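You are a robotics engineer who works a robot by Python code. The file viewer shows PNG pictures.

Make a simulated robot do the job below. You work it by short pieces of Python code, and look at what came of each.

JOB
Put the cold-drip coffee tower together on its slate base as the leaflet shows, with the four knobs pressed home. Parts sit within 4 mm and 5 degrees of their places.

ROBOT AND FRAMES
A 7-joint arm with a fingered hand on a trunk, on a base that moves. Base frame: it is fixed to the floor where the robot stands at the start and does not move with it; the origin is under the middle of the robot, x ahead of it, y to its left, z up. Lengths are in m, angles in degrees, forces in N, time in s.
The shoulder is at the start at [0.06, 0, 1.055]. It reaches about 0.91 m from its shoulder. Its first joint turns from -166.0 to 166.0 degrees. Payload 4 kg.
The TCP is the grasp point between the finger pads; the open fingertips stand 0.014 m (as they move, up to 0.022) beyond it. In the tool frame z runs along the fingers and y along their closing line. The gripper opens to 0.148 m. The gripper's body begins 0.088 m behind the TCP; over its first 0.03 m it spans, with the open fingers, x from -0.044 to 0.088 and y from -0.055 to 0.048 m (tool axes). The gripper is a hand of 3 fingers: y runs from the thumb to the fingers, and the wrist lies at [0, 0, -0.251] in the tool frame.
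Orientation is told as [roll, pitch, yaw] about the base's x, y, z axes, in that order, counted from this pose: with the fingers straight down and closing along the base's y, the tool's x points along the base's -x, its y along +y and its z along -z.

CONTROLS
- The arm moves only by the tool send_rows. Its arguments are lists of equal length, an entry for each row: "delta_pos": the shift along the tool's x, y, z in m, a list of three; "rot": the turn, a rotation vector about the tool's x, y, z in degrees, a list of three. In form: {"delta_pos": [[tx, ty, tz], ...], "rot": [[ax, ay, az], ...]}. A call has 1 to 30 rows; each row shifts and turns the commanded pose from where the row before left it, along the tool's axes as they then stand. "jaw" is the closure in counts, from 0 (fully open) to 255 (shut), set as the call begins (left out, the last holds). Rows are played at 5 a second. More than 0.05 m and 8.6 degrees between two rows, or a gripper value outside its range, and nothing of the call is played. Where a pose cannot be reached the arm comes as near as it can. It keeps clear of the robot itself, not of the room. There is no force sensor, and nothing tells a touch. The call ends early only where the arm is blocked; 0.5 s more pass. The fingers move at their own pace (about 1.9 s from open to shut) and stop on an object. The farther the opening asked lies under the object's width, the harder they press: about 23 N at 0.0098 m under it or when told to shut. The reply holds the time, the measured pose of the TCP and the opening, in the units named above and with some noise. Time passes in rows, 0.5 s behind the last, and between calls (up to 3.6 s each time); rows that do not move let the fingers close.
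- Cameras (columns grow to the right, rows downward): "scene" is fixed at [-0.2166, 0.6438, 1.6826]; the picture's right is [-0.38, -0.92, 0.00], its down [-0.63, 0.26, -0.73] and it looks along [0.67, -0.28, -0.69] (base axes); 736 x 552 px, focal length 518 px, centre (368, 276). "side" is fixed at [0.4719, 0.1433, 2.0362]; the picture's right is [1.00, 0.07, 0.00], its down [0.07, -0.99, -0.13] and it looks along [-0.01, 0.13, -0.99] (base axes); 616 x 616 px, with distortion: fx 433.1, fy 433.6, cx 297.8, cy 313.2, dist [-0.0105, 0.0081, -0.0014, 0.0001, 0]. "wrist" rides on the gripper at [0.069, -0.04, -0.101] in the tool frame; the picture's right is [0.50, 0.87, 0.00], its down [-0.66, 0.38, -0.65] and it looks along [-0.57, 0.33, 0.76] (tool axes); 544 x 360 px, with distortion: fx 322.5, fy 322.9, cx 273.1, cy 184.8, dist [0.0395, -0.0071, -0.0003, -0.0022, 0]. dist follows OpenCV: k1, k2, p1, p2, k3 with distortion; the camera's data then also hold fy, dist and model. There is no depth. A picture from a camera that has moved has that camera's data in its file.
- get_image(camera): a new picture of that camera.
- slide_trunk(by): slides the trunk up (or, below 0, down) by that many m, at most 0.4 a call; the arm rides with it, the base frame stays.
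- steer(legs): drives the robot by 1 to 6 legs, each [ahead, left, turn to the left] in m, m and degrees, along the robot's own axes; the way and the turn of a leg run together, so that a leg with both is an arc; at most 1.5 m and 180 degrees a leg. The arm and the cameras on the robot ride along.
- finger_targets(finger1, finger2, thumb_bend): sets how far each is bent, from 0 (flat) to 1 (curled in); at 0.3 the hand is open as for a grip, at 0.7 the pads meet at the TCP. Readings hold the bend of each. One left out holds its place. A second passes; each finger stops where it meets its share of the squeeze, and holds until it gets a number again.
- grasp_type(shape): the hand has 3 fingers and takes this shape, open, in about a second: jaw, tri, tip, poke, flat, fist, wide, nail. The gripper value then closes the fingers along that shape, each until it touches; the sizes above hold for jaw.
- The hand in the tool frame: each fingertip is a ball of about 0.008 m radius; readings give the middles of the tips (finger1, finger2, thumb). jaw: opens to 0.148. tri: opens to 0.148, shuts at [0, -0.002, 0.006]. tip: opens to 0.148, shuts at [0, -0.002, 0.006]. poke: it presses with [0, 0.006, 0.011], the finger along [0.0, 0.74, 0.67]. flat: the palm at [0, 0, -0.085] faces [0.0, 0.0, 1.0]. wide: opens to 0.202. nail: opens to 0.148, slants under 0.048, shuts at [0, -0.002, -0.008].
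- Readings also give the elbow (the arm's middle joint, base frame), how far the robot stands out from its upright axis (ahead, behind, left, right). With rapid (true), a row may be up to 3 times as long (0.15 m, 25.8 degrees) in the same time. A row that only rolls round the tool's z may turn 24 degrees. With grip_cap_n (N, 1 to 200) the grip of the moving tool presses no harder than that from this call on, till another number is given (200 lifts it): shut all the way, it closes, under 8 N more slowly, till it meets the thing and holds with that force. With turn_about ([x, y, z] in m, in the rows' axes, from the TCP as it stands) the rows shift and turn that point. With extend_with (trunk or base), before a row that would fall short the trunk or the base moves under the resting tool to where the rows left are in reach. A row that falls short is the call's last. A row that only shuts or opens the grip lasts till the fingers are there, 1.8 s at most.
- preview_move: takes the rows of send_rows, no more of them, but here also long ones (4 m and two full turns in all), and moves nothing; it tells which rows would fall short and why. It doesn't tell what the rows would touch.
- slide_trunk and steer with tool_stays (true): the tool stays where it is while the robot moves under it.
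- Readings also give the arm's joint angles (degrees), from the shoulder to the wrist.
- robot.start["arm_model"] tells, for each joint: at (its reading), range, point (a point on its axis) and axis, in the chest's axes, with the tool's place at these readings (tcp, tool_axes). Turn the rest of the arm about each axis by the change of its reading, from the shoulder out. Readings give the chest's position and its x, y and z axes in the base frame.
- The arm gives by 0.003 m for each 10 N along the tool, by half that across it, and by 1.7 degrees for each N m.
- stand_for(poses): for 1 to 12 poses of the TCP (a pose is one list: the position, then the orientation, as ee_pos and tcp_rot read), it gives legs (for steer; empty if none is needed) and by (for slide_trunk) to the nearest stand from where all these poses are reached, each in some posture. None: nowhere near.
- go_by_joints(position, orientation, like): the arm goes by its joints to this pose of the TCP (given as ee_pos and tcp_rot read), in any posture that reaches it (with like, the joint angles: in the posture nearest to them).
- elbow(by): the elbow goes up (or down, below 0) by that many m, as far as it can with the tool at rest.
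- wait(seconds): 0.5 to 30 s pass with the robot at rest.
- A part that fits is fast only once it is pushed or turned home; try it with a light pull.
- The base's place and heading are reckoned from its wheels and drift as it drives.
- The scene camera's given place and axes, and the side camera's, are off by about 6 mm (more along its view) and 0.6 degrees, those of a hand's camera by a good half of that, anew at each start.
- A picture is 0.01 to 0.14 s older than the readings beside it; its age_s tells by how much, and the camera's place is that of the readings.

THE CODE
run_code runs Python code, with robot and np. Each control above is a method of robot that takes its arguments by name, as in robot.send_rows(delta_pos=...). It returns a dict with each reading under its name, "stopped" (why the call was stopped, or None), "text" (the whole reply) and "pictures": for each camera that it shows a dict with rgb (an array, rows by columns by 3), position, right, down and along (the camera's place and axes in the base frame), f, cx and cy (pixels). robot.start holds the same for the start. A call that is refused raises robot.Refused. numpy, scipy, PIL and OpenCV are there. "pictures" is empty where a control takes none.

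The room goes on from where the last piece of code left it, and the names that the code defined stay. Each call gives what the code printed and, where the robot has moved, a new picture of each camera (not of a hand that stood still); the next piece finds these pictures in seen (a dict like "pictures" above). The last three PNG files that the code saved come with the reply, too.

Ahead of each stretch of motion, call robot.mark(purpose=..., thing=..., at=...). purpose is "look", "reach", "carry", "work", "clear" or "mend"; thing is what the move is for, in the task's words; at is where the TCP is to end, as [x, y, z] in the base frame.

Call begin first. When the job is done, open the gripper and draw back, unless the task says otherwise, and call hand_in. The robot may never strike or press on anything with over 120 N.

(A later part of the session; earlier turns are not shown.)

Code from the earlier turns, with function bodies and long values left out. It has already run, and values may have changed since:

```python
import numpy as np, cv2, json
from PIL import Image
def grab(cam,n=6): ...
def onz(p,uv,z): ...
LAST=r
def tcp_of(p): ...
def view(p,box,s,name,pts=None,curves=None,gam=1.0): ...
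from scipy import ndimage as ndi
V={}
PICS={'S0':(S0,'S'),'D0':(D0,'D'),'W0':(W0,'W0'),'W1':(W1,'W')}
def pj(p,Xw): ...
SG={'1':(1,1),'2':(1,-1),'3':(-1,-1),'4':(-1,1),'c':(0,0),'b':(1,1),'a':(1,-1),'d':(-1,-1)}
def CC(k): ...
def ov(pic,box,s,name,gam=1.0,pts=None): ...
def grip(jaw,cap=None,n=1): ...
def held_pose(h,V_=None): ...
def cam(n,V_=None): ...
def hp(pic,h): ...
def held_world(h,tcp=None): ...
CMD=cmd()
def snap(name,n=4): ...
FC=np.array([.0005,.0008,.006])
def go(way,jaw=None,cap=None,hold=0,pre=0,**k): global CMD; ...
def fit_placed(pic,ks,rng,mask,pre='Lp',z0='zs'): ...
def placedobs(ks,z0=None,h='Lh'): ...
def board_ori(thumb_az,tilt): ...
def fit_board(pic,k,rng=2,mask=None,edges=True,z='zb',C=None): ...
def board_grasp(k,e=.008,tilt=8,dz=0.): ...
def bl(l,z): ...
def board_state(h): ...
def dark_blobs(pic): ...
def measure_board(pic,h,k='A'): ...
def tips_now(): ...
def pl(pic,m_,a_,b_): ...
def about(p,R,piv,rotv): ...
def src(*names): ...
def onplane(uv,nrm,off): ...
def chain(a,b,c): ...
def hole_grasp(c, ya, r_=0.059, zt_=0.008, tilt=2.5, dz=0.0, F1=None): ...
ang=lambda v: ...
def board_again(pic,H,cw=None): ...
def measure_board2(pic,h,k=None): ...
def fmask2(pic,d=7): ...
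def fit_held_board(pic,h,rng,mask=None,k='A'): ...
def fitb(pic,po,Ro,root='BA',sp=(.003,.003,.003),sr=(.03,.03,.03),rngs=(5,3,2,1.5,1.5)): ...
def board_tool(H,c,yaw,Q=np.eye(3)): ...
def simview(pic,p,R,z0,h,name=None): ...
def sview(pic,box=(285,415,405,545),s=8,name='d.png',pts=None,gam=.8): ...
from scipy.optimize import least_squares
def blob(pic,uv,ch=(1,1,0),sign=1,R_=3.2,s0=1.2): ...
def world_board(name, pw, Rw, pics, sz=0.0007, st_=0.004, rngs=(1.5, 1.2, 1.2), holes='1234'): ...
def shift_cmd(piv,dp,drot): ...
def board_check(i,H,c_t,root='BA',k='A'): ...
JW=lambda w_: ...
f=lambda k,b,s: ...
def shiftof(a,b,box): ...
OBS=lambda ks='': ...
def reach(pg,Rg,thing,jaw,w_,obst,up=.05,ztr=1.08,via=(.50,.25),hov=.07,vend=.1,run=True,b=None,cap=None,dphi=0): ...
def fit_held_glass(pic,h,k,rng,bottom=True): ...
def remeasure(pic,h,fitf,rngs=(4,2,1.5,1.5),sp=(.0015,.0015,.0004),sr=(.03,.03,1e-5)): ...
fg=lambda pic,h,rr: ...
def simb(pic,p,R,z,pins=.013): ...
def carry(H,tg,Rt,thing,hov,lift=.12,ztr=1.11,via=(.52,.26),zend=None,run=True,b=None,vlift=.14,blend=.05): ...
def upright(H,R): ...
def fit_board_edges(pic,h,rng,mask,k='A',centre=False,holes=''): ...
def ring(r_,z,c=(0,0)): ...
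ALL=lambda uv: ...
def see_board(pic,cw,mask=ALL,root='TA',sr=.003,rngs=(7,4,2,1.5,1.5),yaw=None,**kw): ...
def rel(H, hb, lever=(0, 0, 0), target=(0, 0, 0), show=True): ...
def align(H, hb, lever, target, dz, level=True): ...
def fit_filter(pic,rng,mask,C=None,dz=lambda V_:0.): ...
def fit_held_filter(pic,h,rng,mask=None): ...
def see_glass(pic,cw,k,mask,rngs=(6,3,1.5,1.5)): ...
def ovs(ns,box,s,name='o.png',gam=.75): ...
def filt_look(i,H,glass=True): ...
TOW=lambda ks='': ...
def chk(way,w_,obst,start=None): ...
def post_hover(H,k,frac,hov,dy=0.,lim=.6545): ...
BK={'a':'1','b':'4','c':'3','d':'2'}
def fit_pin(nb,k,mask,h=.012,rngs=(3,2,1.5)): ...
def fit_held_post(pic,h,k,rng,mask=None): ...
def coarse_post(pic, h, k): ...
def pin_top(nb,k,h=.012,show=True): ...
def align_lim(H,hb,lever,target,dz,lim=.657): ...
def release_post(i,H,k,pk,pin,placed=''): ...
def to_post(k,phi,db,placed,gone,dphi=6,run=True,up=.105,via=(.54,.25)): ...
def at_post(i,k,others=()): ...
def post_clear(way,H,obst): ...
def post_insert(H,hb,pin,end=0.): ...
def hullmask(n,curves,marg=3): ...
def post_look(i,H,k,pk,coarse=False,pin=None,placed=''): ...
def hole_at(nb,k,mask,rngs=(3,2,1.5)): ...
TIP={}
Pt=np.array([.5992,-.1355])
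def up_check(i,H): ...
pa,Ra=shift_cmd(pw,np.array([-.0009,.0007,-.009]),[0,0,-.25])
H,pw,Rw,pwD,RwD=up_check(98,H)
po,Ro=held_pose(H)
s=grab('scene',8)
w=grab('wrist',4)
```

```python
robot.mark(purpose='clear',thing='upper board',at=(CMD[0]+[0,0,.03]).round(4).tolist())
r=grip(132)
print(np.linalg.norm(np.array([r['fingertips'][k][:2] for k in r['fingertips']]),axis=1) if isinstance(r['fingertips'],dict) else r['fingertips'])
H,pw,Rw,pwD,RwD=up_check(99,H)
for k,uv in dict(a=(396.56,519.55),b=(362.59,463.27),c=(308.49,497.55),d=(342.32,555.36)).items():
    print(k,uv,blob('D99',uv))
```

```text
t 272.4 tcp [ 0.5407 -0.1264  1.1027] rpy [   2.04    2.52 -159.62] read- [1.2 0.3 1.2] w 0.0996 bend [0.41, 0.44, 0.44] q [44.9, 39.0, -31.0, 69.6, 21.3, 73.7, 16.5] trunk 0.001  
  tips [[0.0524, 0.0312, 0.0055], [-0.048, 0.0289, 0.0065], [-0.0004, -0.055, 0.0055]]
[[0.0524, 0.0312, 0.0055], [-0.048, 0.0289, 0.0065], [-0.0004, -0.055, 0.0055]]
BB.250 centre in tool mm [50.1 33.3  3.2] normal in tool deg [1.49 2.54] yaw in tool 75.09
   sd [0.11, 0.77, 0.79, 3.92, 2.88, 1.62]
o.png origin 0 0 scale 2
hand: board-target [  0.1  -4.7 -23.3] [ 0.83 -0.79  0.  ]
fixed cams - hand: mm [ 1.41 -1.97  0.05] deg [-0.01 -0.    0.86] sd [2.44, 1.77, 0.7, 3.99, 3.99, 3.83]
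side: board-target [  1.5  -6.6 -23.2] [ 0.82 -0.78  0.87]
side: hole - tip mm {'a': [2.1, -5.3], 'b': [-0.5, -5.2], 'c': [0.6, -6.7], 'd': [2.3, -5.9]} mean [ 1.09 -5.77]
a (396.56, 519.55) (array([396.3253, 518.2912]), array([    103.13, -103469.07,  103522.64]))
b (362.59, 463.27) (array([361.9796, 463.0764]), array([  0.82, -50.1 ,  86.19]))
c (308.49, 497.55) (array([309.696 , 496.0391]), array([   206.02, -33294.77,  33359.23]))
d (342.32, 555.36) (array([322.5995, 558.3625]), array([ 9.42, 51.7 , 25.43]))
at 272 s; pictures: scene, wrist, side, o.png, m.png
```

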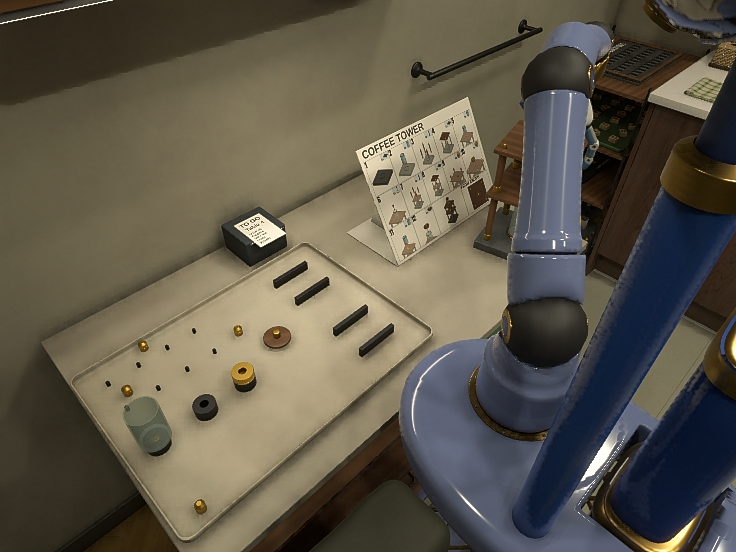

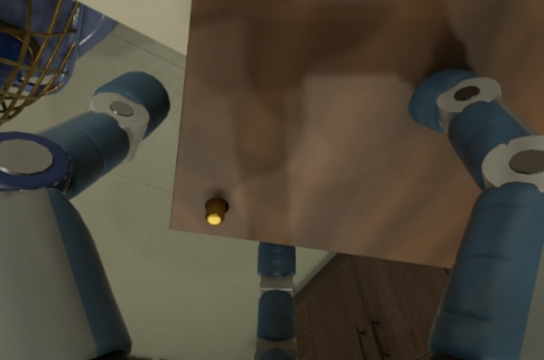

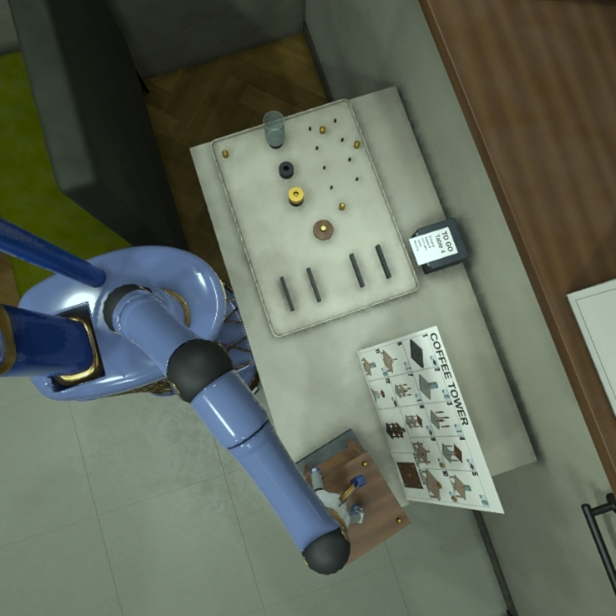

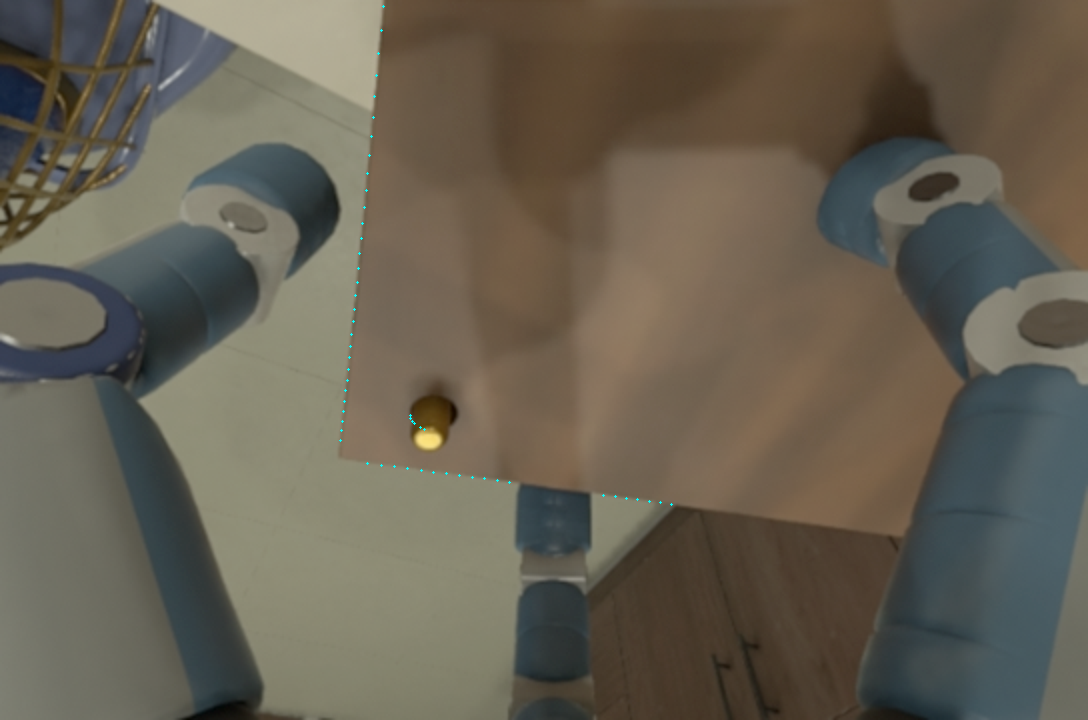

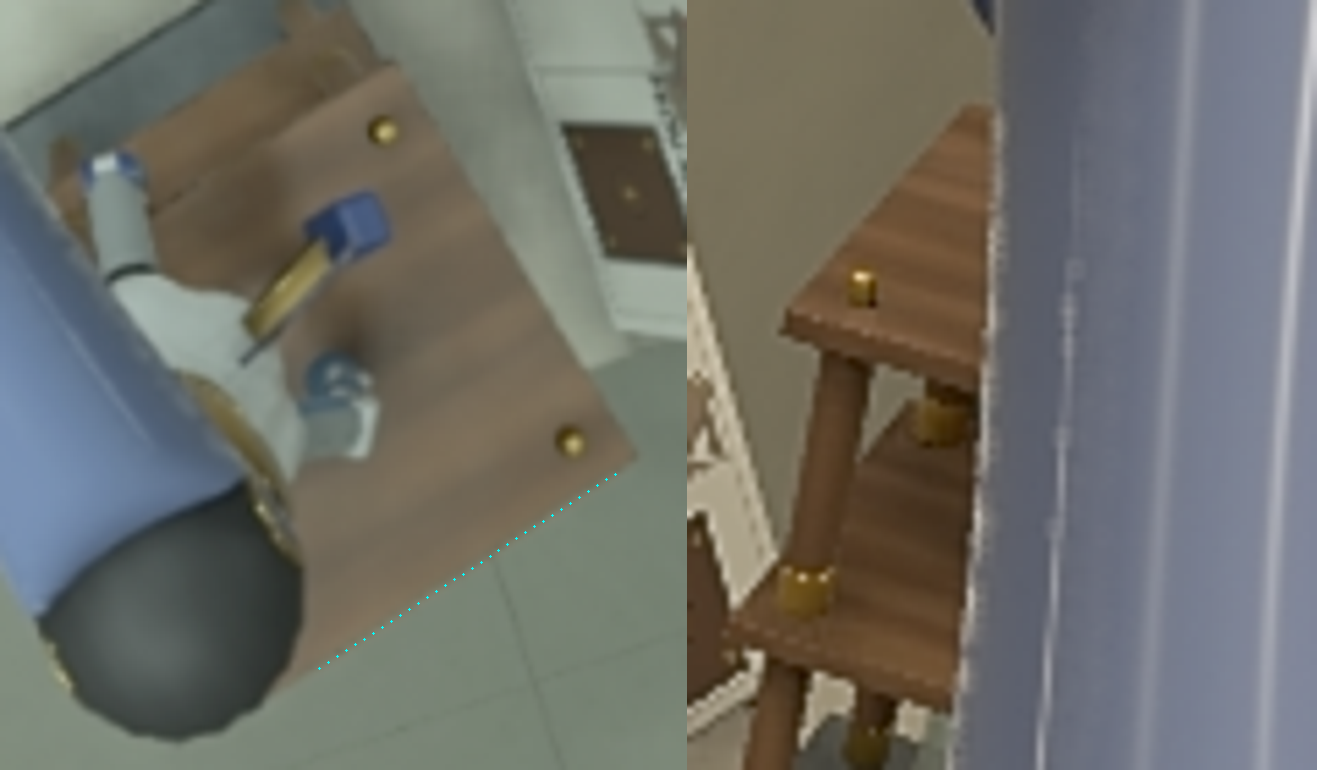

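```python
p0,R0=CMD
d1=R0@np.array([np.cos(np.radians(30)),np.sin(np.radians(30)),0]); d1[2]=0
r=go([(p0-d1*.003+[0,0,.0005],R0,.001,.015),(p0-d1*.003+[0,0,.012],R0,.004,.025),(p0-d1*.003+[0,0,.035],R0,0,.06)])
INHOLE=False
snap('W100'); PICS['D100']=(grab('side',24),'D'); PICS['S100']=(grab('scene',16),'S')
a_=view(cam('D100'),(295,440,420,580),5.5,None,None,None,.8); b_=view(cam('S100'),(480,105,570,215),7,None,None,None,.8)
Image.fromarray(np.hstack([a_,b_])).save('m.png')
view(cam('W100'),(0,0,544,360),2,'o.png',gam=.75)
for k,uv in dict(a=(397,519.55),b=(363,463.27)).items():
    print(k,uv,blob('D100',uv))
```

```text
t 274.1 tcp [ 0.5364 -0.1249  1.1378] rpy [   1.97    2.22 -159.59] read- [ 2.2 -1.4  0. ] w 0.0985 bend [0.43, 0.44, 0.43] q [45.4, 37.7, -31.4, 65.6, 20.4, 78.9, 17.3] trunk 0.001  
  rows 6 err mm [-1.59  0.74  0.11] deg [-0.16 -0.    0.19]
o.png origin 0 0 scale 2
a (397, 519.55) (array([396.7752, 519.753 ]), array([  1.12, 131.05,  60.58]))
b (363, 463.27) (array([362.6487, 463.3708]), array([  1.01, 128.73,  62.93]))
at 274 s; pictures: scene, wrist, side, m.png, o.png
```

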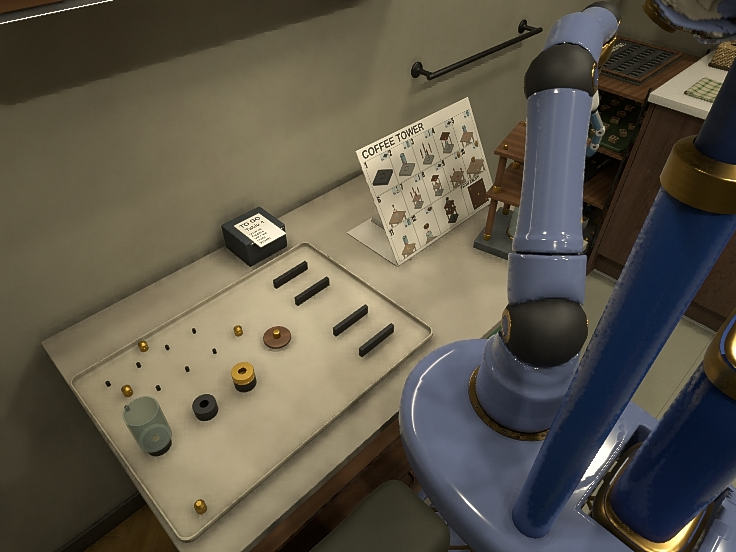

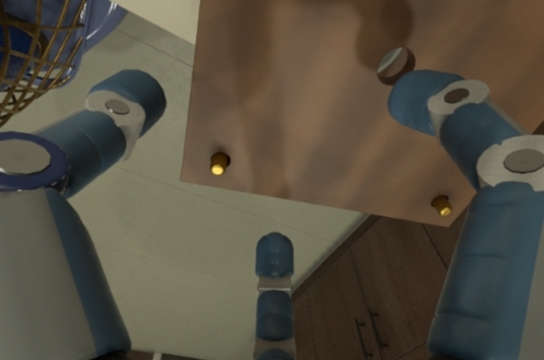

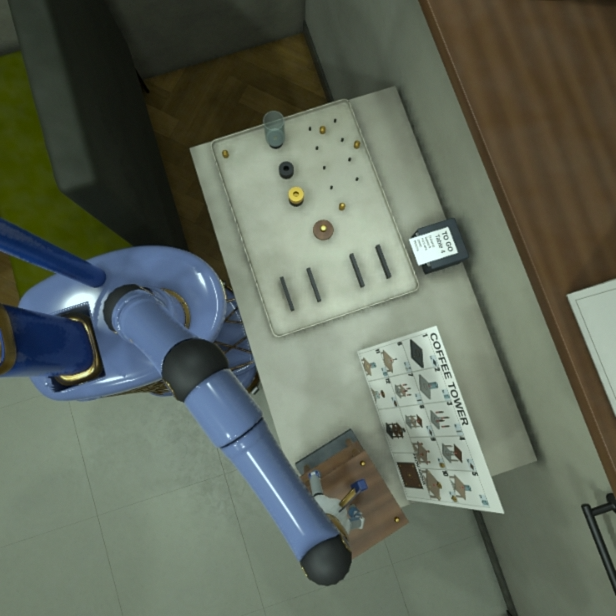

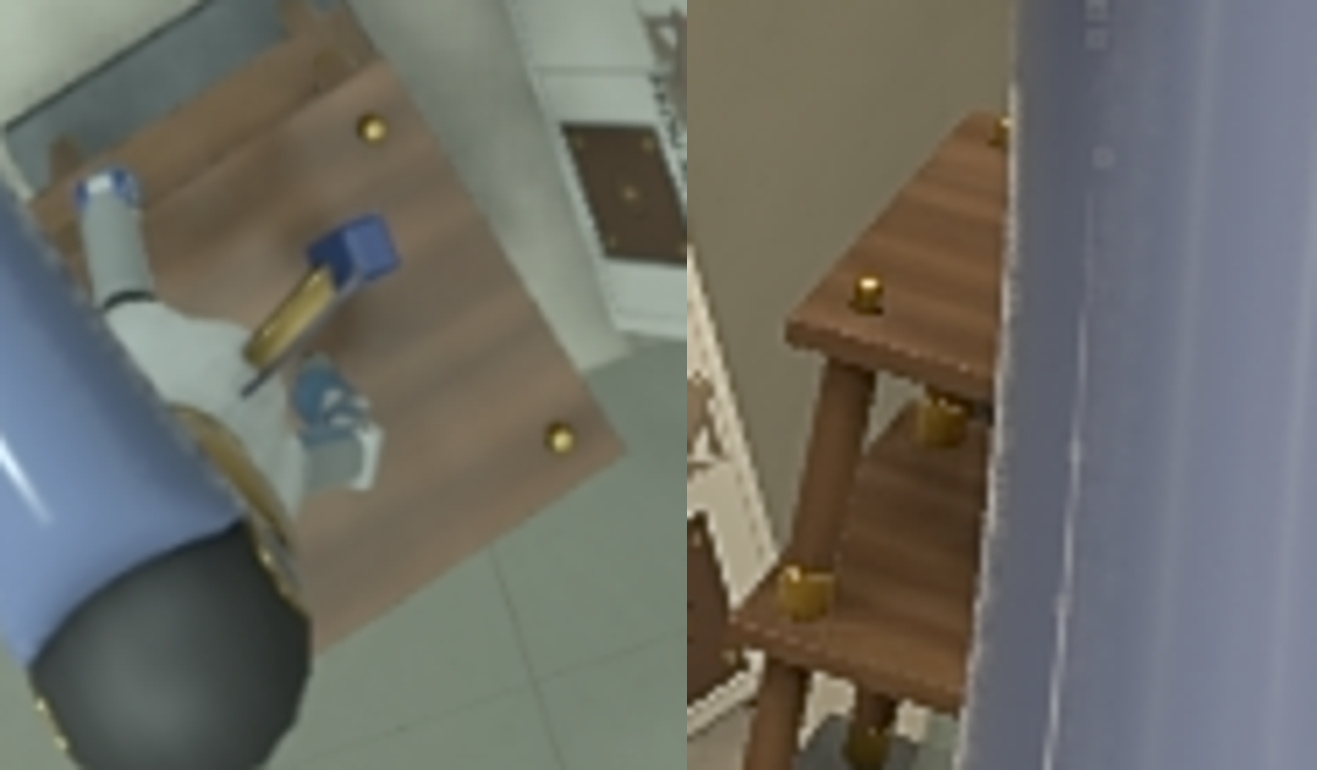

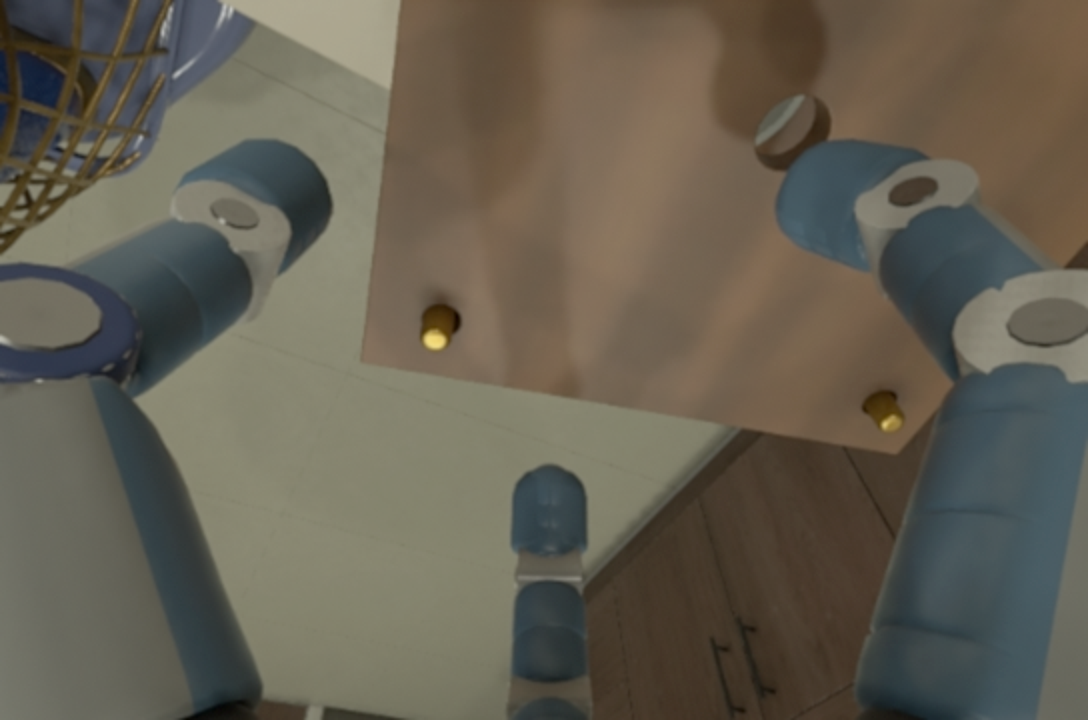

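```python
hb,nb=see_board('W100',np.r_[Pt,1.102],ALL,root='TB',sr=.006,centre=True,k='B')
ov(nb,(0,0,544,360),2,'o.png',.75)
p=cam(nb)
for k,uv in (('c',(435.5/2,339/2)),('d',(890/2,422/2))):
    uv=np.array(uv)-.25
    X=np.array(SG[BK[k]])*V['hs']
    for h in (.006,.008,.010,.012): print(k,h,((onz(p,uv,h)[:2]-X)*1000).round(2))
view(cam(nb),(190,135,250,195),10,'a.png',{f'{h}':np.r_[np.array(SG[BK['c']])*V['hs'],h/1000] for h in (0,10)},gam=.75)
view(cam(nb),(410,175,470,235),10,'b.png',{f'{h}':np.r_[np.array(SG[BK['d']])*V['hs'],h/1000] for h in (0,10)},gam=.75)
```

```text
TB.252 world [ 0.5993 -0.1351  1.107 ] rot [ 0.08 -0.03  0.08] sd [0.06, 0.09, 0.18, 2.86, 1.66, 1.23]
o.png origin 0 0 scale 2
c 0.006 [-0.74 -2.05]
c 0.008 [-0.82 -0.52]
c 0.01 [-0.9   1.02]
c 0.012 [-0.98  2.55]
d 0.006 [ 1.65 -1.94]
d 0.008 [-0.47 -0.41]
d 0.01 [-2.58  1.12]
d 0.012 [-4.7   2.65]
a.png origin 190 135 scale 10
b.png origin 410 175 scale 10
at 274 s; pictures: o.png, a.png, b.png
```

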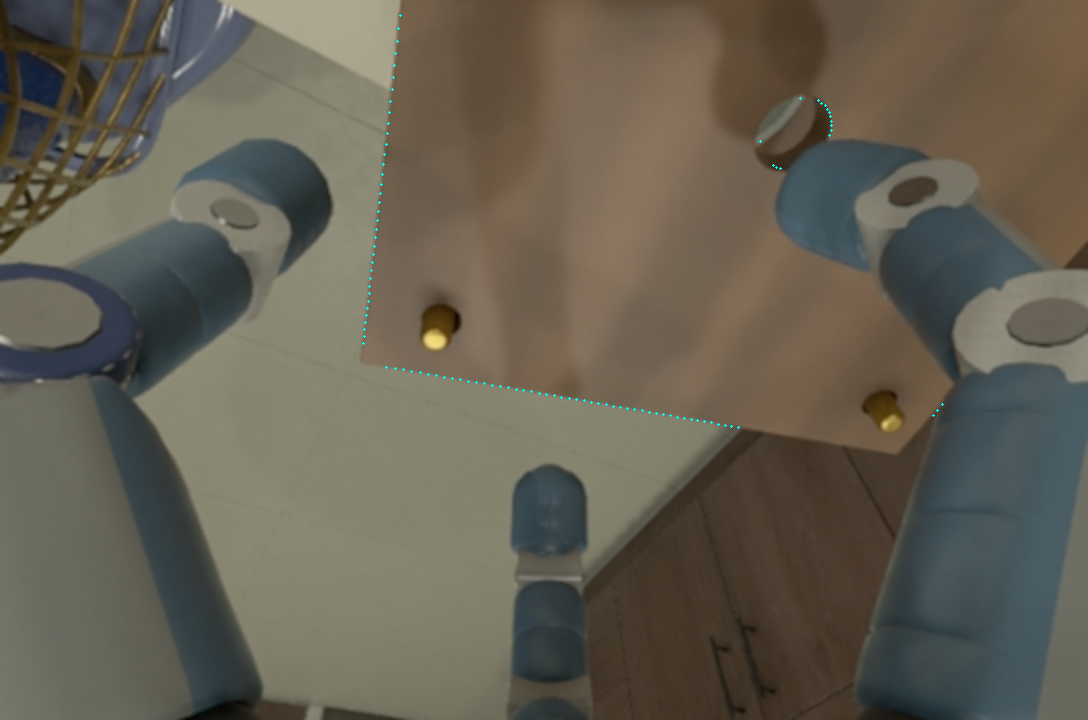

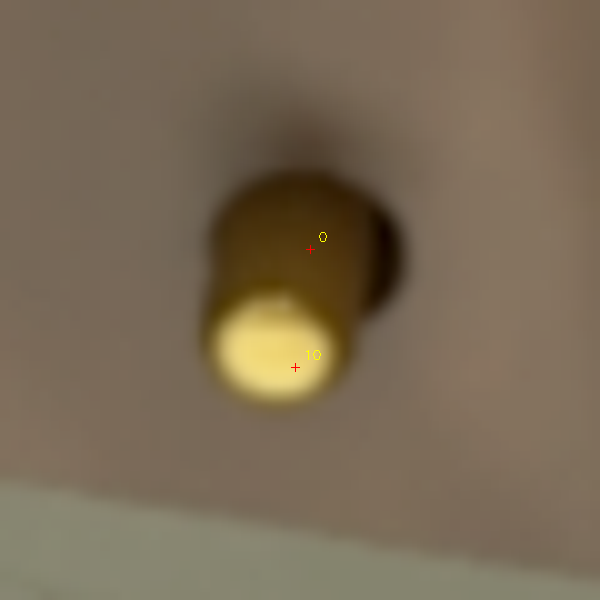

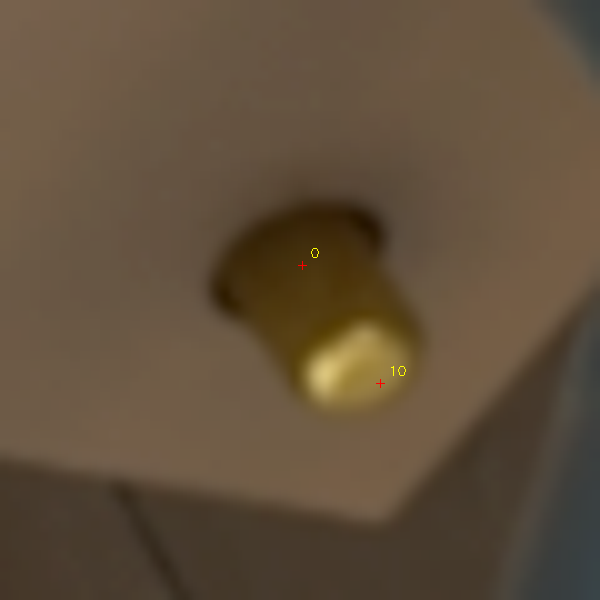

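```python
print([k for k in PICS])
for n_ in ('W78','W84','W91','W90','W92','W93'):
    if n_ in PICS: print(n_,tcp_of(PICS[n_][0])[0])
ims=[view(cam(n_),(0,0,544,360),1.3,None,gam=.75) for n_ in ('W72','W78','W84','W91') if n_ in PICS]
Image.fromarray(np.vstack([np.hstack(ims[:2]),np.hstack(ims[2:4])])).save('a.png')
```

```text
['S0', 'D0', 'W0', 'W1', 'W2', 'W3', 'W4', 'W4@car', 'W5', 'W5@car', 'W6', 'W7', 'W8', 'W9', 'W10', 'S10', 'D10', 'W11', 'W11@L4', 'W12', 'W12@L4', 'W12@L4.1', 'W11@L4.2', 'W12@L4.3', 'W11@L4.4', 'W12@L4.5', 'W13', 'W13@L4.6', 'W13@L4.7', 'W14', 'W14@L4.8', 'W15', 'W16', 'W17', 'W17@L3.9', 'W18', 'W18@L3.10', 'W18@L3.11', 'W19', 'W19@L3.12', 'W20', 'W20@L3.13', 'W21', 'W22', 'W23', 'W23@L2.14', 'W24', 'W24@L2.16', 'W24@L2.17', 'W25', 'W25@L2.18', 'W26', 'W26@L2.19', 'W27', 'W28', 'W28@L1.20', 'W29', 'W29@L1.22', 'W29@L1.23', 'W30', 'W30@L1.24', 'W31', 'W31@L1.25', 'W32', 'W32@L1f.26', 'W33', 'S33', 'D33', 'W34', 'W35', 'W35@BA.27', 'W36', 'W36@BA.28', 'W37', 'W37@BA.29', 'W38', 'W38@BA.30', 'W39', 'W39@BA.31', 'W39@BA.32', 'W40', 'W40@BA.33', 'W41', 'W41@BA.135', 'W42', 'W42@BA.137', 'W43', 'W42@BA.138', 'W42@BA.139', 'W43@BA.140', 'W43@BA.141', 'D43', 'W44', 'W44@BA.142', 'D44', 'S44', 'W45', 'W45@BA.144', 'D45', 'S45', 'W46', 'W46@BA.146', 'D46', 'S46', 'W47', 'W47@BA.148', 'D47', 'S47', 'W48', 'W48@BA.150', 'W48@BA.151', 'W49', 'W49@BA.152', 'D49', 'S49', 'W50', 'W50@BA.154', 'D50', 'S50', 'W51', 'W51@BA.157', 'D51', 'S51', 'W52', 'D52', 'S52', 'W53', 'W53@sm.159', 'W54', 'W54@sm.160', 'W54@TA.161', 'W54@TA.162', 'W55', 'W55@sm.163', 'W55@TA.164', 'W56', 'W56@sm.165', 'W56@TA.166', 'W57', 'W57@sm.167', 'W57@TA.168', 'W58', 'W58@sm.169', 'W58@TA.170', 'W59', 'W60', 'W60@fil.171', 'W61', 'W61@fil.172', 'W61@Gsm.173', 'W61@TA.174', 'W62', 'W62@fil.175',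 'W62@Gsm.176', 'W62@TA.177', 'W63', 'W63@fil.178', 'W63@Gsm.179', 'W63@TA.180', 'W64', 'W64@fil.178', 'W64@TA.181', 'W65', 'W66', 'S66', 'D66', 'W67', 'W67@S4.82', 'W68', 'W68@S4.84', 'W68@S4.85', 'W68@TA.186', 'W68@S4.88', 'W68@S4.89', 'W68@TA.190', 'W69', 'W69@S4.92', 'W69@TA.193', 'W70', 'W70@S4.94', 'W70@TA.195', 'W71', 'W71@S4.196', 'W71@TA.197', 'W72', 'S72', 'D72', 'W73', 'W73@S1.98', 'W74', 'W74@S1.100', 'W74@S1.101', 'W74@TA.202', 'W75', 'W75@S1.104', 'W75@TA.205', 'W76', 'W76@S1.106', 'W76@TA.207', 'W77', 'W77@S1.208', 'W77@TA.209', 'W78', 'S78', 'D78', 'W79', 'W79@S3.110', 'W80', 'W80@S3.112', 'W80@S3.113', 'W80@TA.214', 'W80@S3.216', 'W80@TA.217', 'W81', 'W81@S3.218', 'W81@TA.219', 'W82', 'W82@S3.220', 'W82@TA.221', 'W83', 'W83@S3.222', 'W83@TA.223', 'W84', 'S84', 'D84', 'W85', 'W85@S2.124', 'W86', 'W86@S2.126', 'W86@S2.227', 'W86@TA.228', 'W87', 'W87@S2.230', 'W87@TA.231', 'W88', 'W88@S2.232', 'W88@TA.233', 'W89', 'W89@S2.234', 'W89@TA.235', 'W90', 'W90@S2.236', 'W90@TA.237', 'W91', 'W91@BB.238', 'S91', 'D91', 'W92', 'W92@BB.239', 'W93', 'W93@BB.240', 'W94', 'W94@BB.241', 'W95', 'W95@BB.242', 'D95', 'S95', 'W96', 'W96@BB.244', 'D96', 'S96', 'W97', 'W97@BB.246', 'D97', 'S97', 'W98', 'W98@BB.248', 'D98', 'S98', 'S99', 'W99', 'W99@BB.250', 'D99', 'W100', 'D100', 'S100', 'W100@TB.252']
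W78 [0.4987 0.7389 0.8901]
W84 [0.4745 0.7988 0.8898]
W91 [0.6288 0.3934 0.88  ]
W90 [ 0.5036 -0.1231  1.055 ]
W92 [0.6267 0.3937 0.8569]
W93 [0.6274 0.3938 0.8556]
at 274 s; pictures: a.png
```

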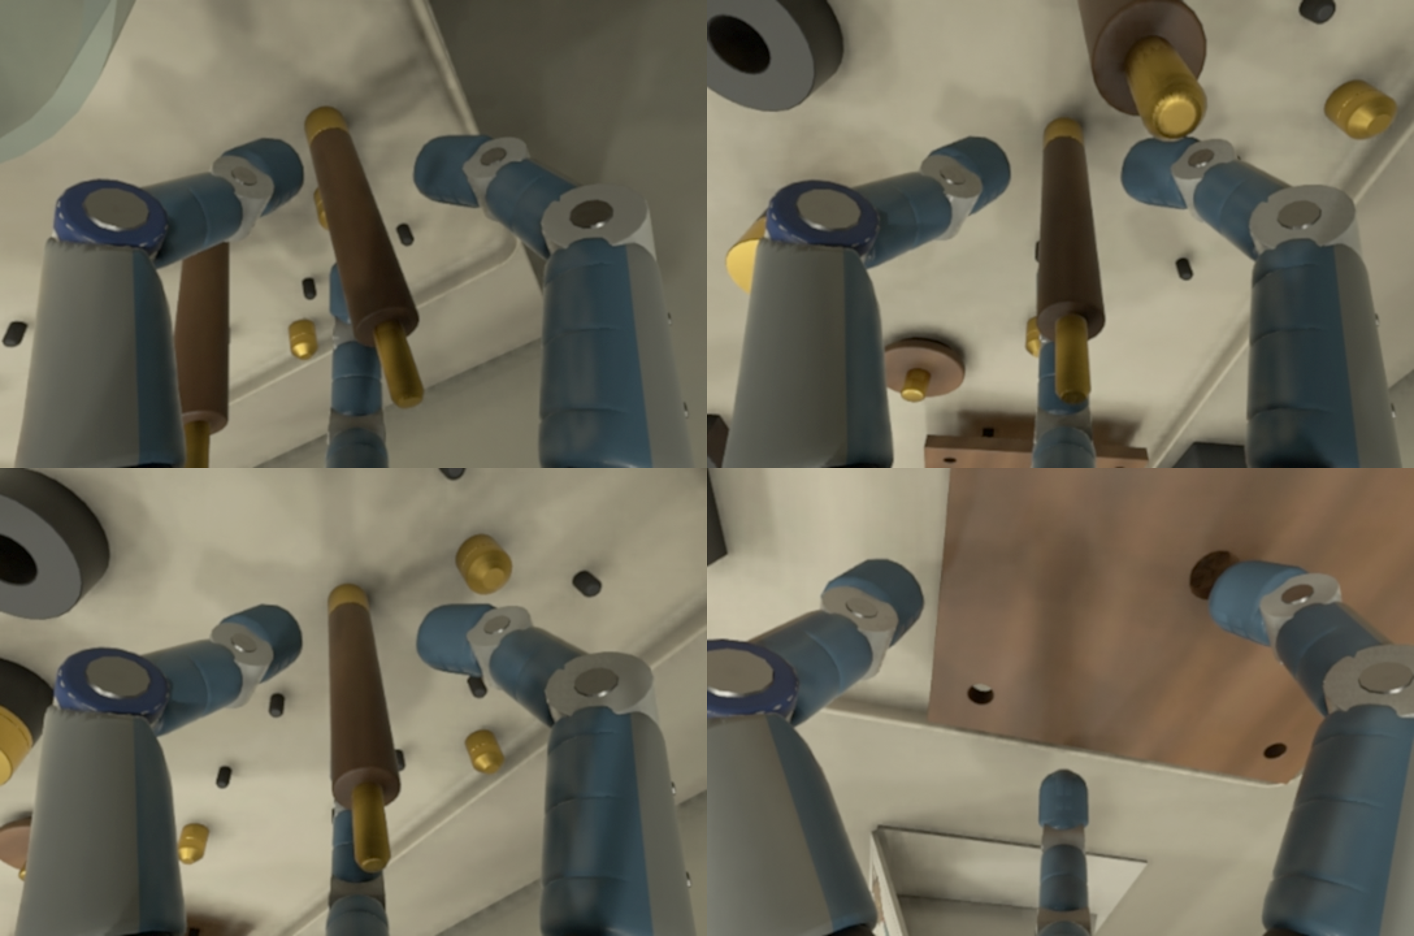

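```python
def ringw(c,r,z,N=36): t=np.linspace(0,2*np.pi,N,endpoint=False); return np.c_[c[0]+r*np.cos(t),c[1]+r*np.sin(t),np.full(N,z)]
c=CC('S2')(V); z0=V['zt']
a_=view(cam('W84'),(240,200,330,330),7,None,None,[ringw(c,V['pr'],z0+V['Sh']),ringw(c,V['tr'],z0+V['Sh']+V['th'],24),ringw(c,V['tr'],z0+V['Sh']+V['th']-.003,10)],.75)
b_=view(cam('W84'),(230,70,320,200),7,None,None,[ringw(c,V['pr'],z0),ringw(c,V['pr'],z0+.01)],.75)
Image.fromarray(np.hstack([a_,b_])).save('a.png')
p=cam('W90@S2.236')
cs=[ringw((0,0),V['pr'],V['Sh']),ringw((0,0),V['tr'],V['Sh']+V['th'],24),ringw((0,0),V['pr'],0)]
view(p,(0,0,544,360),2.5,'b.png',None,cs,.75)
print(held_world('S2.236',tcp_of(PICS['W90'][0]))[0],held_world('TA.237',tcp_of(PICS['W90'][0]))[0])
```

```text
b.png origin 0 0 scale 2.5
[ 0.508  -0.1195  0.9915] [ 0.6003 -0.1361  0.9904]
at 274 s; pictures: a.png, b.png
```

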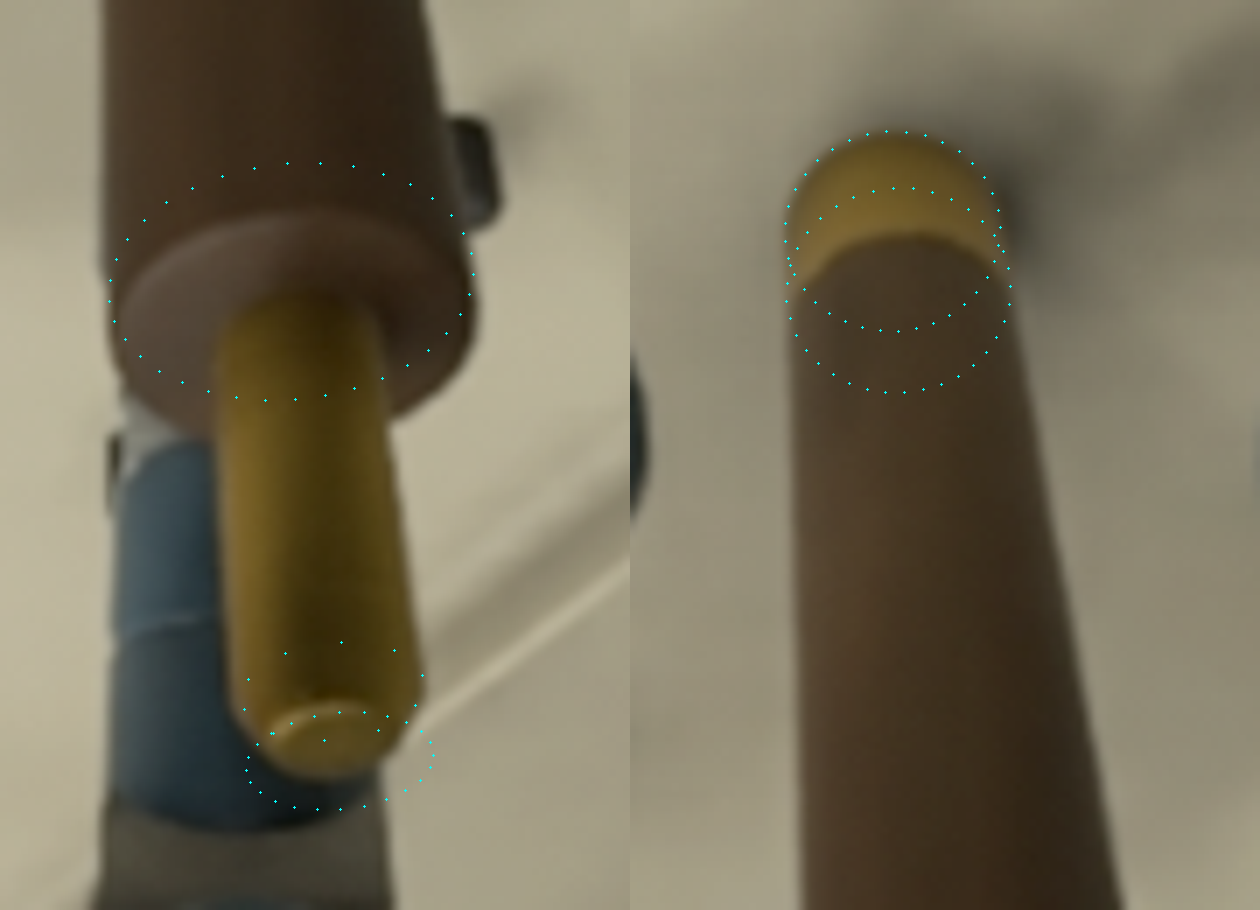

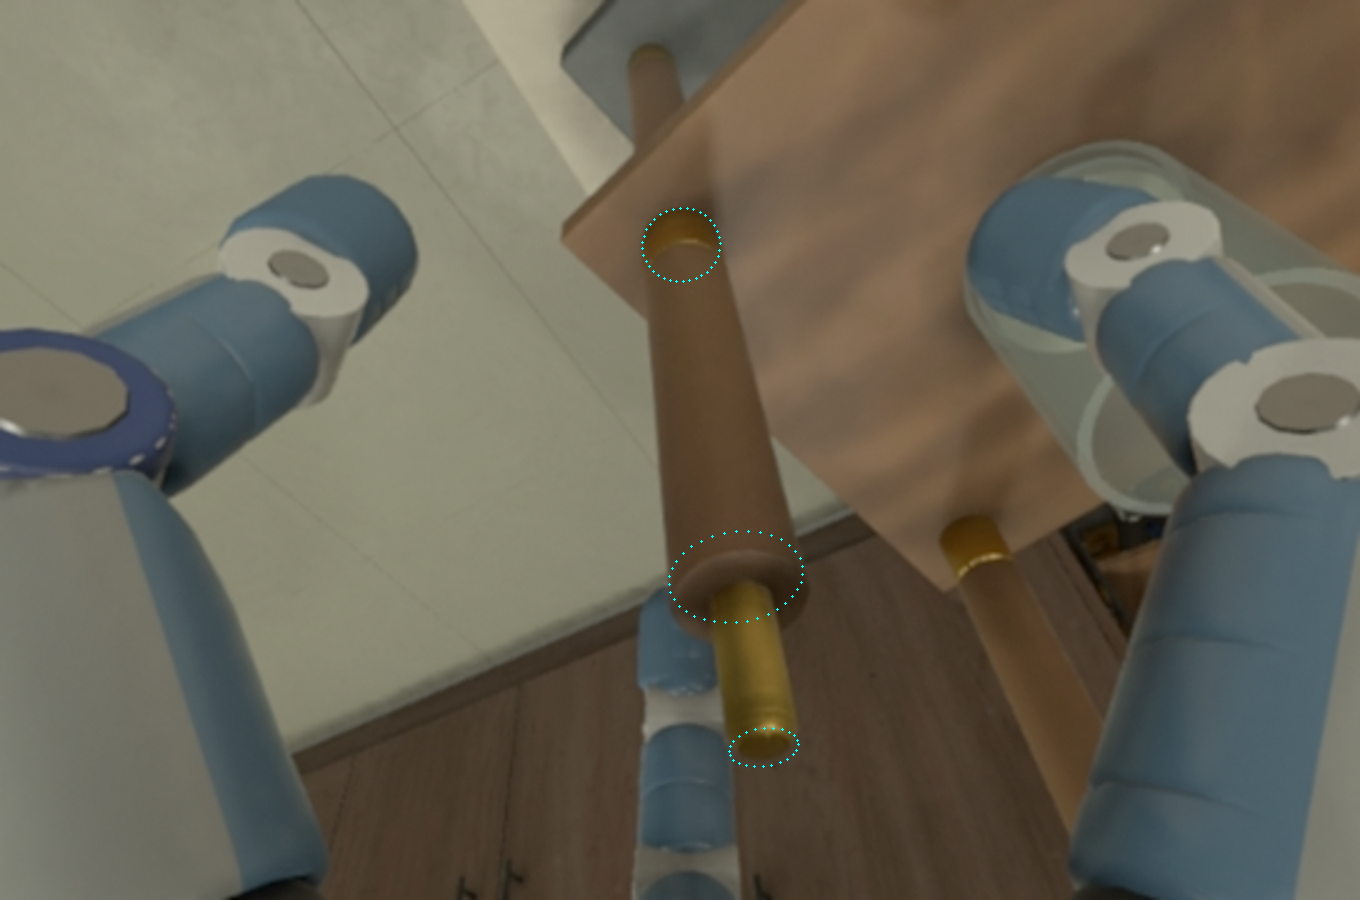

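```python
zB=1.1065
z0=V['zt']
rows=[]
for k in ('k1','k2','k3','k4'):
    c=CC(k)(V); found=[]
    for n_ in PICS:
        if '@' in n_ or n_[0]!='W': continue
        try: p=cam(n_)
        except Exception: continue
        X=np.r_[c,z0+.01]; v=X-p['position']; d=np.linalg.norm(v)
        if v@p['along']/d<.7: continue
        uv=pj(p,[X])[0]
        if 10<uv[0]<534 and 10<uv[1]<350 and d<.45: found.append((round(d,3),n_,uv.round(0).tolist()))
    print(k,sorted(found)[:16])
```

```text
k1 [(np.float64(0.19), 'W59', [88.0, 24.0]), (np.float64(0.19), 'W60', [88.0, 25.0]), (np.float64(0.221), 'W66', [259.0, 218.0]), (np.float64(0.221), 'W67', [259.0, 218.0]), (np.float64(0.258), 'W11', [137.0, 132.0]), (np.float64(0.259), 'W10', [132.0, 133.0]), (np.float64(0.273), 'W78', [260.0, 262.0]), (np.float64(0.273), 'W79', [259.0, 263.0]), (np.float64(0.296), 'W16', [123.0, 231.0]), (np.float64(0.297), 'W17', [122.0, 232.0]), (np.float64(0.304), 'W9', [150.0, 97.0]), (np.float64(0.317), 'W84', [150.0, 292.0]), (np.float64(0.318), 'W85', [149.0, 292.0]), (np.float64(0.329), 'W52', [345.0, 285.0]), (np.float64(0.33), 'W53', [344.0, 285.0]), (np.float64(0.342), 'W22', [147.0, 313.0])]
k2 [(np.float64(0.217), 'W79', [500.0, 97.0]), (np.float64(0.218), 'W78', [501.0, 95.0]), (np.float64(0.237), 'W16', [293.0, 45.0]), (np.float64(0.238), 'W17', [291.0, 46.0]), (np.float64(0.255), 'W22', [271.0, 142.0]), (np.float64(0.255), 'W23', [272.0, 142.0]), (np.float64(0.256), 'W84', [371.0, 225.0]), (np.float64(0.256), 'W85', [369.0, 225.0]), (np.float64(0.264), 'W27', [129.0, 176.0]), (np.float64(0.264), 'W28', [130.0, 175.0]), (np.float64(0.289), 'W72', [230.0, 265.0]), (np.float64(0.289), 'W73', [230.0, 265.0])]
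k3 [(np.float64(0.186), 'W84', [369.0, 87.0]), (np.float64(0.186), 'W85', [366.0, 88.0]), (np.float64(0.2), 'W27', [102.0, 20.0]), (np.float64(0.2), 'W28', [104.0, 19.0]), (np.float64(0.205), 'W73', [253.0, 168.0]), (np.float64(0.206), 'W72', [252.0, 167.0]), (np.float64(0.221), 'W22', [150.0, 25.0]), (np.float64(0.221), 'W23', [150.0, 25.0])]
k4 [(np.float64(0.395), 'W2', [353.0, 318.0]), (np.float64(0.398), 'W3', [351.0, 320.0])]
at 274 s; pictures: none, as the robot has not moved
```

```python
KV={'k1':['W59','W66','W11','W10','W78','W16','W9','W84','W52'],'k2':['W78','W79','W16','W22','W84','W27','W72'],'k3':['W84','W85','W27','W72','W22']}
def crop(n_,X,hw=30,s=5,curves=None,gam=.75):
    p=cam(n_); uv=pj(p,[X])[0]; q=dict(p); q['rgb']=np.pad(p['rgb'],((hw,hw),(hw,hw),(0,0)))
    x0,y0=int(uv[0])-hw,int(uv[1])-hw; x0=max(x0,-hw);y0=max(y0,-hw)
    cs=[pj(p,C)+hw if np.shape(C)[1]==3 else np.array(C)+hw for C in (curves or [])]
    im=view(q,(x0+hw,y0+hw,x0+3*hw,y0+3*hw),s,None,None,cs,gam); out=np.zeros((int(2*hw*s),int(2*hw*s),3),np.uint8); out[:im.shape[0],:im.shape[1]]=im
    cv2.putText(out,n_,(4,16),0,.55,(255,255,0),1); return out
def sheet(ims,nc,name):
    while len(ims)%nc: ims=ims+[np.zeros_like(ims[0])]
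    Image.fromarray(np.vstack([np.hstack(ims[i:i+nc]) for i in range(0,len(ims),nc)])).save(name)
sheet([crop(n_,np.r_[CC(k)(V),z0+.01],30,4.2) for k in KV for n_ in KV[k]],6,'a.png')
```

```text
at 274 s; pictures: a.png
```

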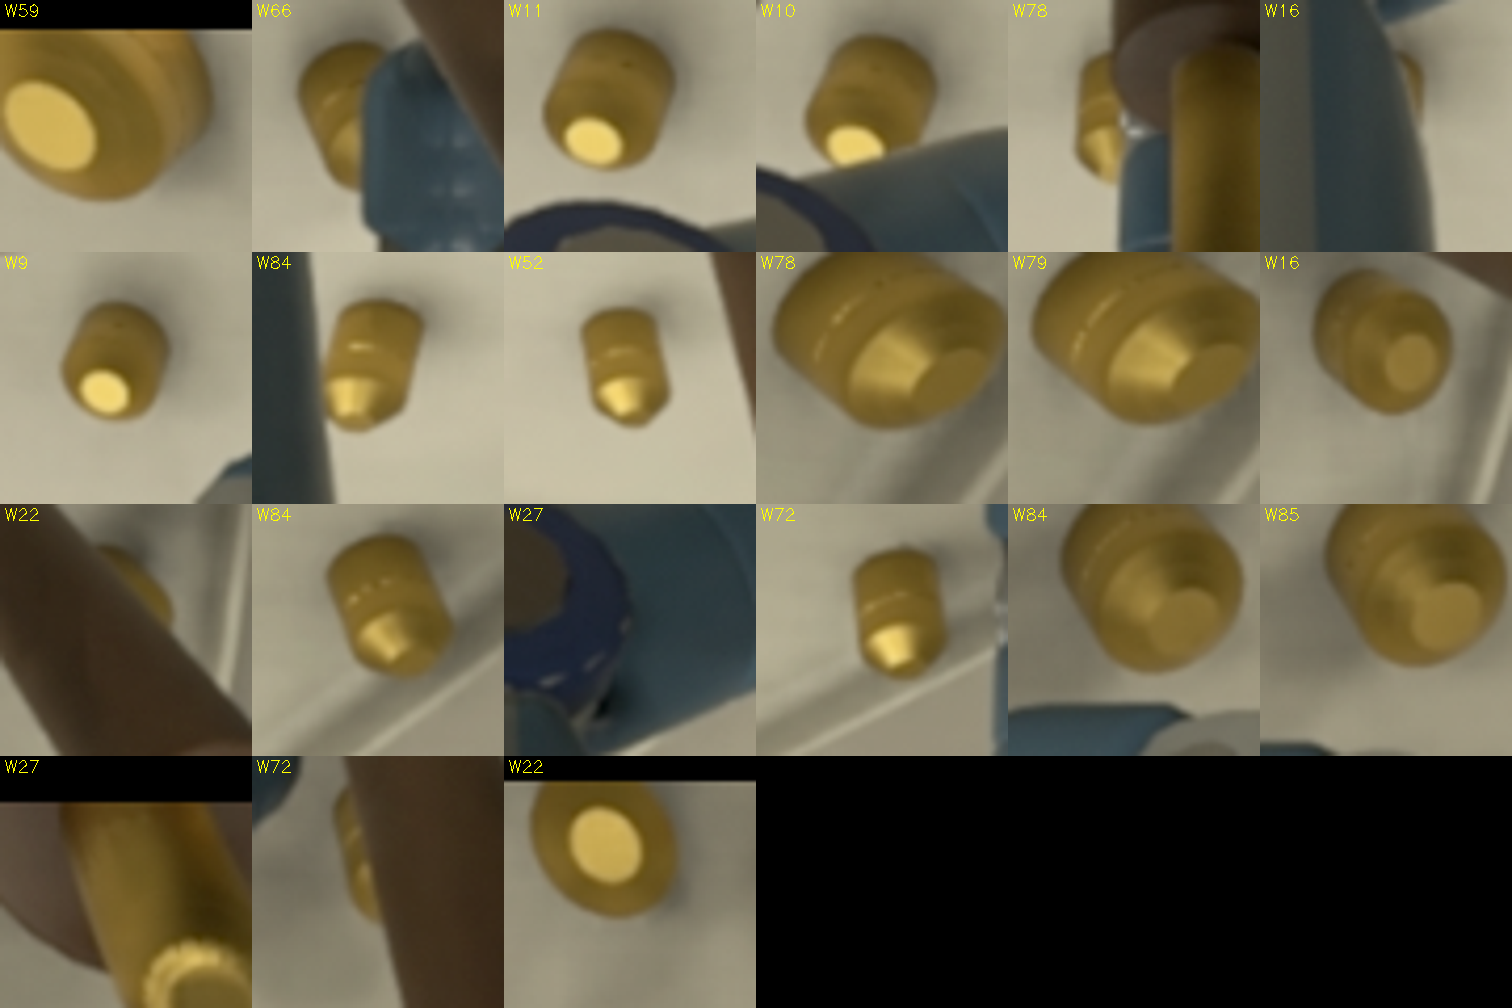

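```python
from scipy.spatial import ConvexHull
def knob_pts(r,h1,r2,h2,N=48): return np.vstack([ringw((0,0),r,0,N),ringw((0,0),r,h1,N),ringw((0,0),r2,h2,N)])
def hull_sd(P2,uv):
    hq=ConvexHull(P2).equations; return (uv@hq[:,:2].T+hq[:,2]).max(1)
def yel_contour(n_,X,hw=34,bgok=None,thr=None):
    p=cam(n_); uv=pj(p,[X])[0]; im=ndi.gaussian_filter(p['rgb'].astype(float),(.4,.4,0)); H_,W_=im.shape[:2]
    sat=(im[...,0]-im[...,2])/(im[...,0]+im[...,2]+5)
    lab,nl=ndi.label(sat>.3); yy,xx=np.mgrid[:H_,:W_]; near=np.hypot(xx-uv[0],yy-uv[1])<hw*.4
    ids,cn=np.unique(lab[near&(lab>0)],return_counts=True); m=lab==ids[cn.argmax()]; m=ndi.binary_fill_holes(m)
    cs,_=cv2.findContours(m.astype(np.uint8),cv2.RETR_EXTERNAL,cv2.CHAIN_APPROX_NONE); C=cs[0][:,0].astype(float)
    Cs=ndi.gaussian_filter1d(C,2,axis=0,mode='wrap'); tg=np.roll(Cs,-1,0)-np.roll(Cs,1,0); nn=np.c_[tg[:,1],-tg[:,0]]; nn/=np.linalg.norm(nn,axis=1)[:,None]; nn*=np.sign(((Cs-Cs.mean(0))*nn).sum(1))[:,None]
    out=[]; t=np.linspace(-3.5,3.5,29)
    for c_,v in zip(Cs,nn):
        q=c_+t[:,None]*v
        if q[:,0].min()<0 or q[:,1].min()<0 or q[:,0].max()>W_-1 or q[:,1].max()>H_-1: continue
        pr=np.stack([ndi.map_coordinates(im[...,k],[q[:,1],q[:,0]],order=1) for k in range(3)],1); bg=pr[-4:].mean(0); fg=pr[:4].mean(0)
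        if bgok is None:
            if not(bg[2]>55 and bg[0]>bg[2] and (bg[0]-bg[2])/(bg[0]+bg[2])<.22): continue
        elif not bgok(bg): continue
        b=(pr[:,2]-fg[2])/(bg[2]-fg[2]); i=np.argmax(b>.5)
        if i<1: continue
        out.append(c_+v*(t[i-1]+(.5-b[i-1])/(b[i]-b[i-1])*(t[1]-t[0])))
    return np.array(out)
KV={'k1':['W59','W11','W9','W84','W52','W10'],'k2':['W78','W16','W84','W72'],'k3':['W84','W85','W22']}
KC={(k,n_):yel_contour(n_,np.r_[CC(k)(V),z0+.01]) for k in KV for n_ in KV[k]}
keys=list(KC); cams={n_:cam(n_) for k,n_ in keys}
def resk(x):
    P_=knob_pts(*x[:4]); o=[]
    for j,(k,n_) in enumerate(keys):
        i=int(k[1])-1; c=np.r_[x[5+2*i:7+2*i],x[4]]+x[11+3*j:14+3*j]; o.append(hull_sd(pj(cams[n_],P_+c),KC[k,n_])/.8)
    return np.r_[np.concatenate(o),x[11:]/.0008,(x[4]-.8252)/.001]
x0=np.r_[.009,.015,.004,.02,z0,CC('k1')(V),CC('k2')(V),CC('k3')(V),np.zeros(3*len(keys))]
so=least_squares(resk,x0,x_scale=.001,loss='soft_l1'); x=so.x; print(x[:11].round(4)); print((x[11:].reshape(-1,3)*1000).round(1))
KSH=x[:4].copy()
sheet([crop(n_,np.r_[x[3+2*int(k[1]):5+2*int(k[1])],z0+.01],30,4.2,[KC[k,n_][::3]]+[knob_pts(*KSH,24)+np.r_[x[3+2*int(k[1]):5+2*int(k[1])],x[4]]+x[11+3*j:14+3*j]]) for j,(k,n_) in enumerate(keys)],5,'a.png')
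```

```text
[0.0087 0.0176 0.0036 0.0228 0.8249 0.5592 0.6196 0.5928 0.814  0.4879 0.8535]
[[ 0.4  0.3  0.4]
 [-1.5  0.2  0.1]
 [ 0.1 -0.1  0.3]
 [-0.1 -0.4 -0.4]
 [ 0.  -0.  -0.1]
 [ 0.4 -0.  -0.3]
 [-0.1  0.1  0.2]
 [ 0.2  0.1 -0.3]
 [-0.1 -0.1 -0.3]
 [ 0.1 -0.   0.5]
 [-0.2 -0.5 -0.5]
 [ 0.   1.  -0.3]
 [ 0.1 -0.2  0.7]]
at 274 s; pictures: a.png
```

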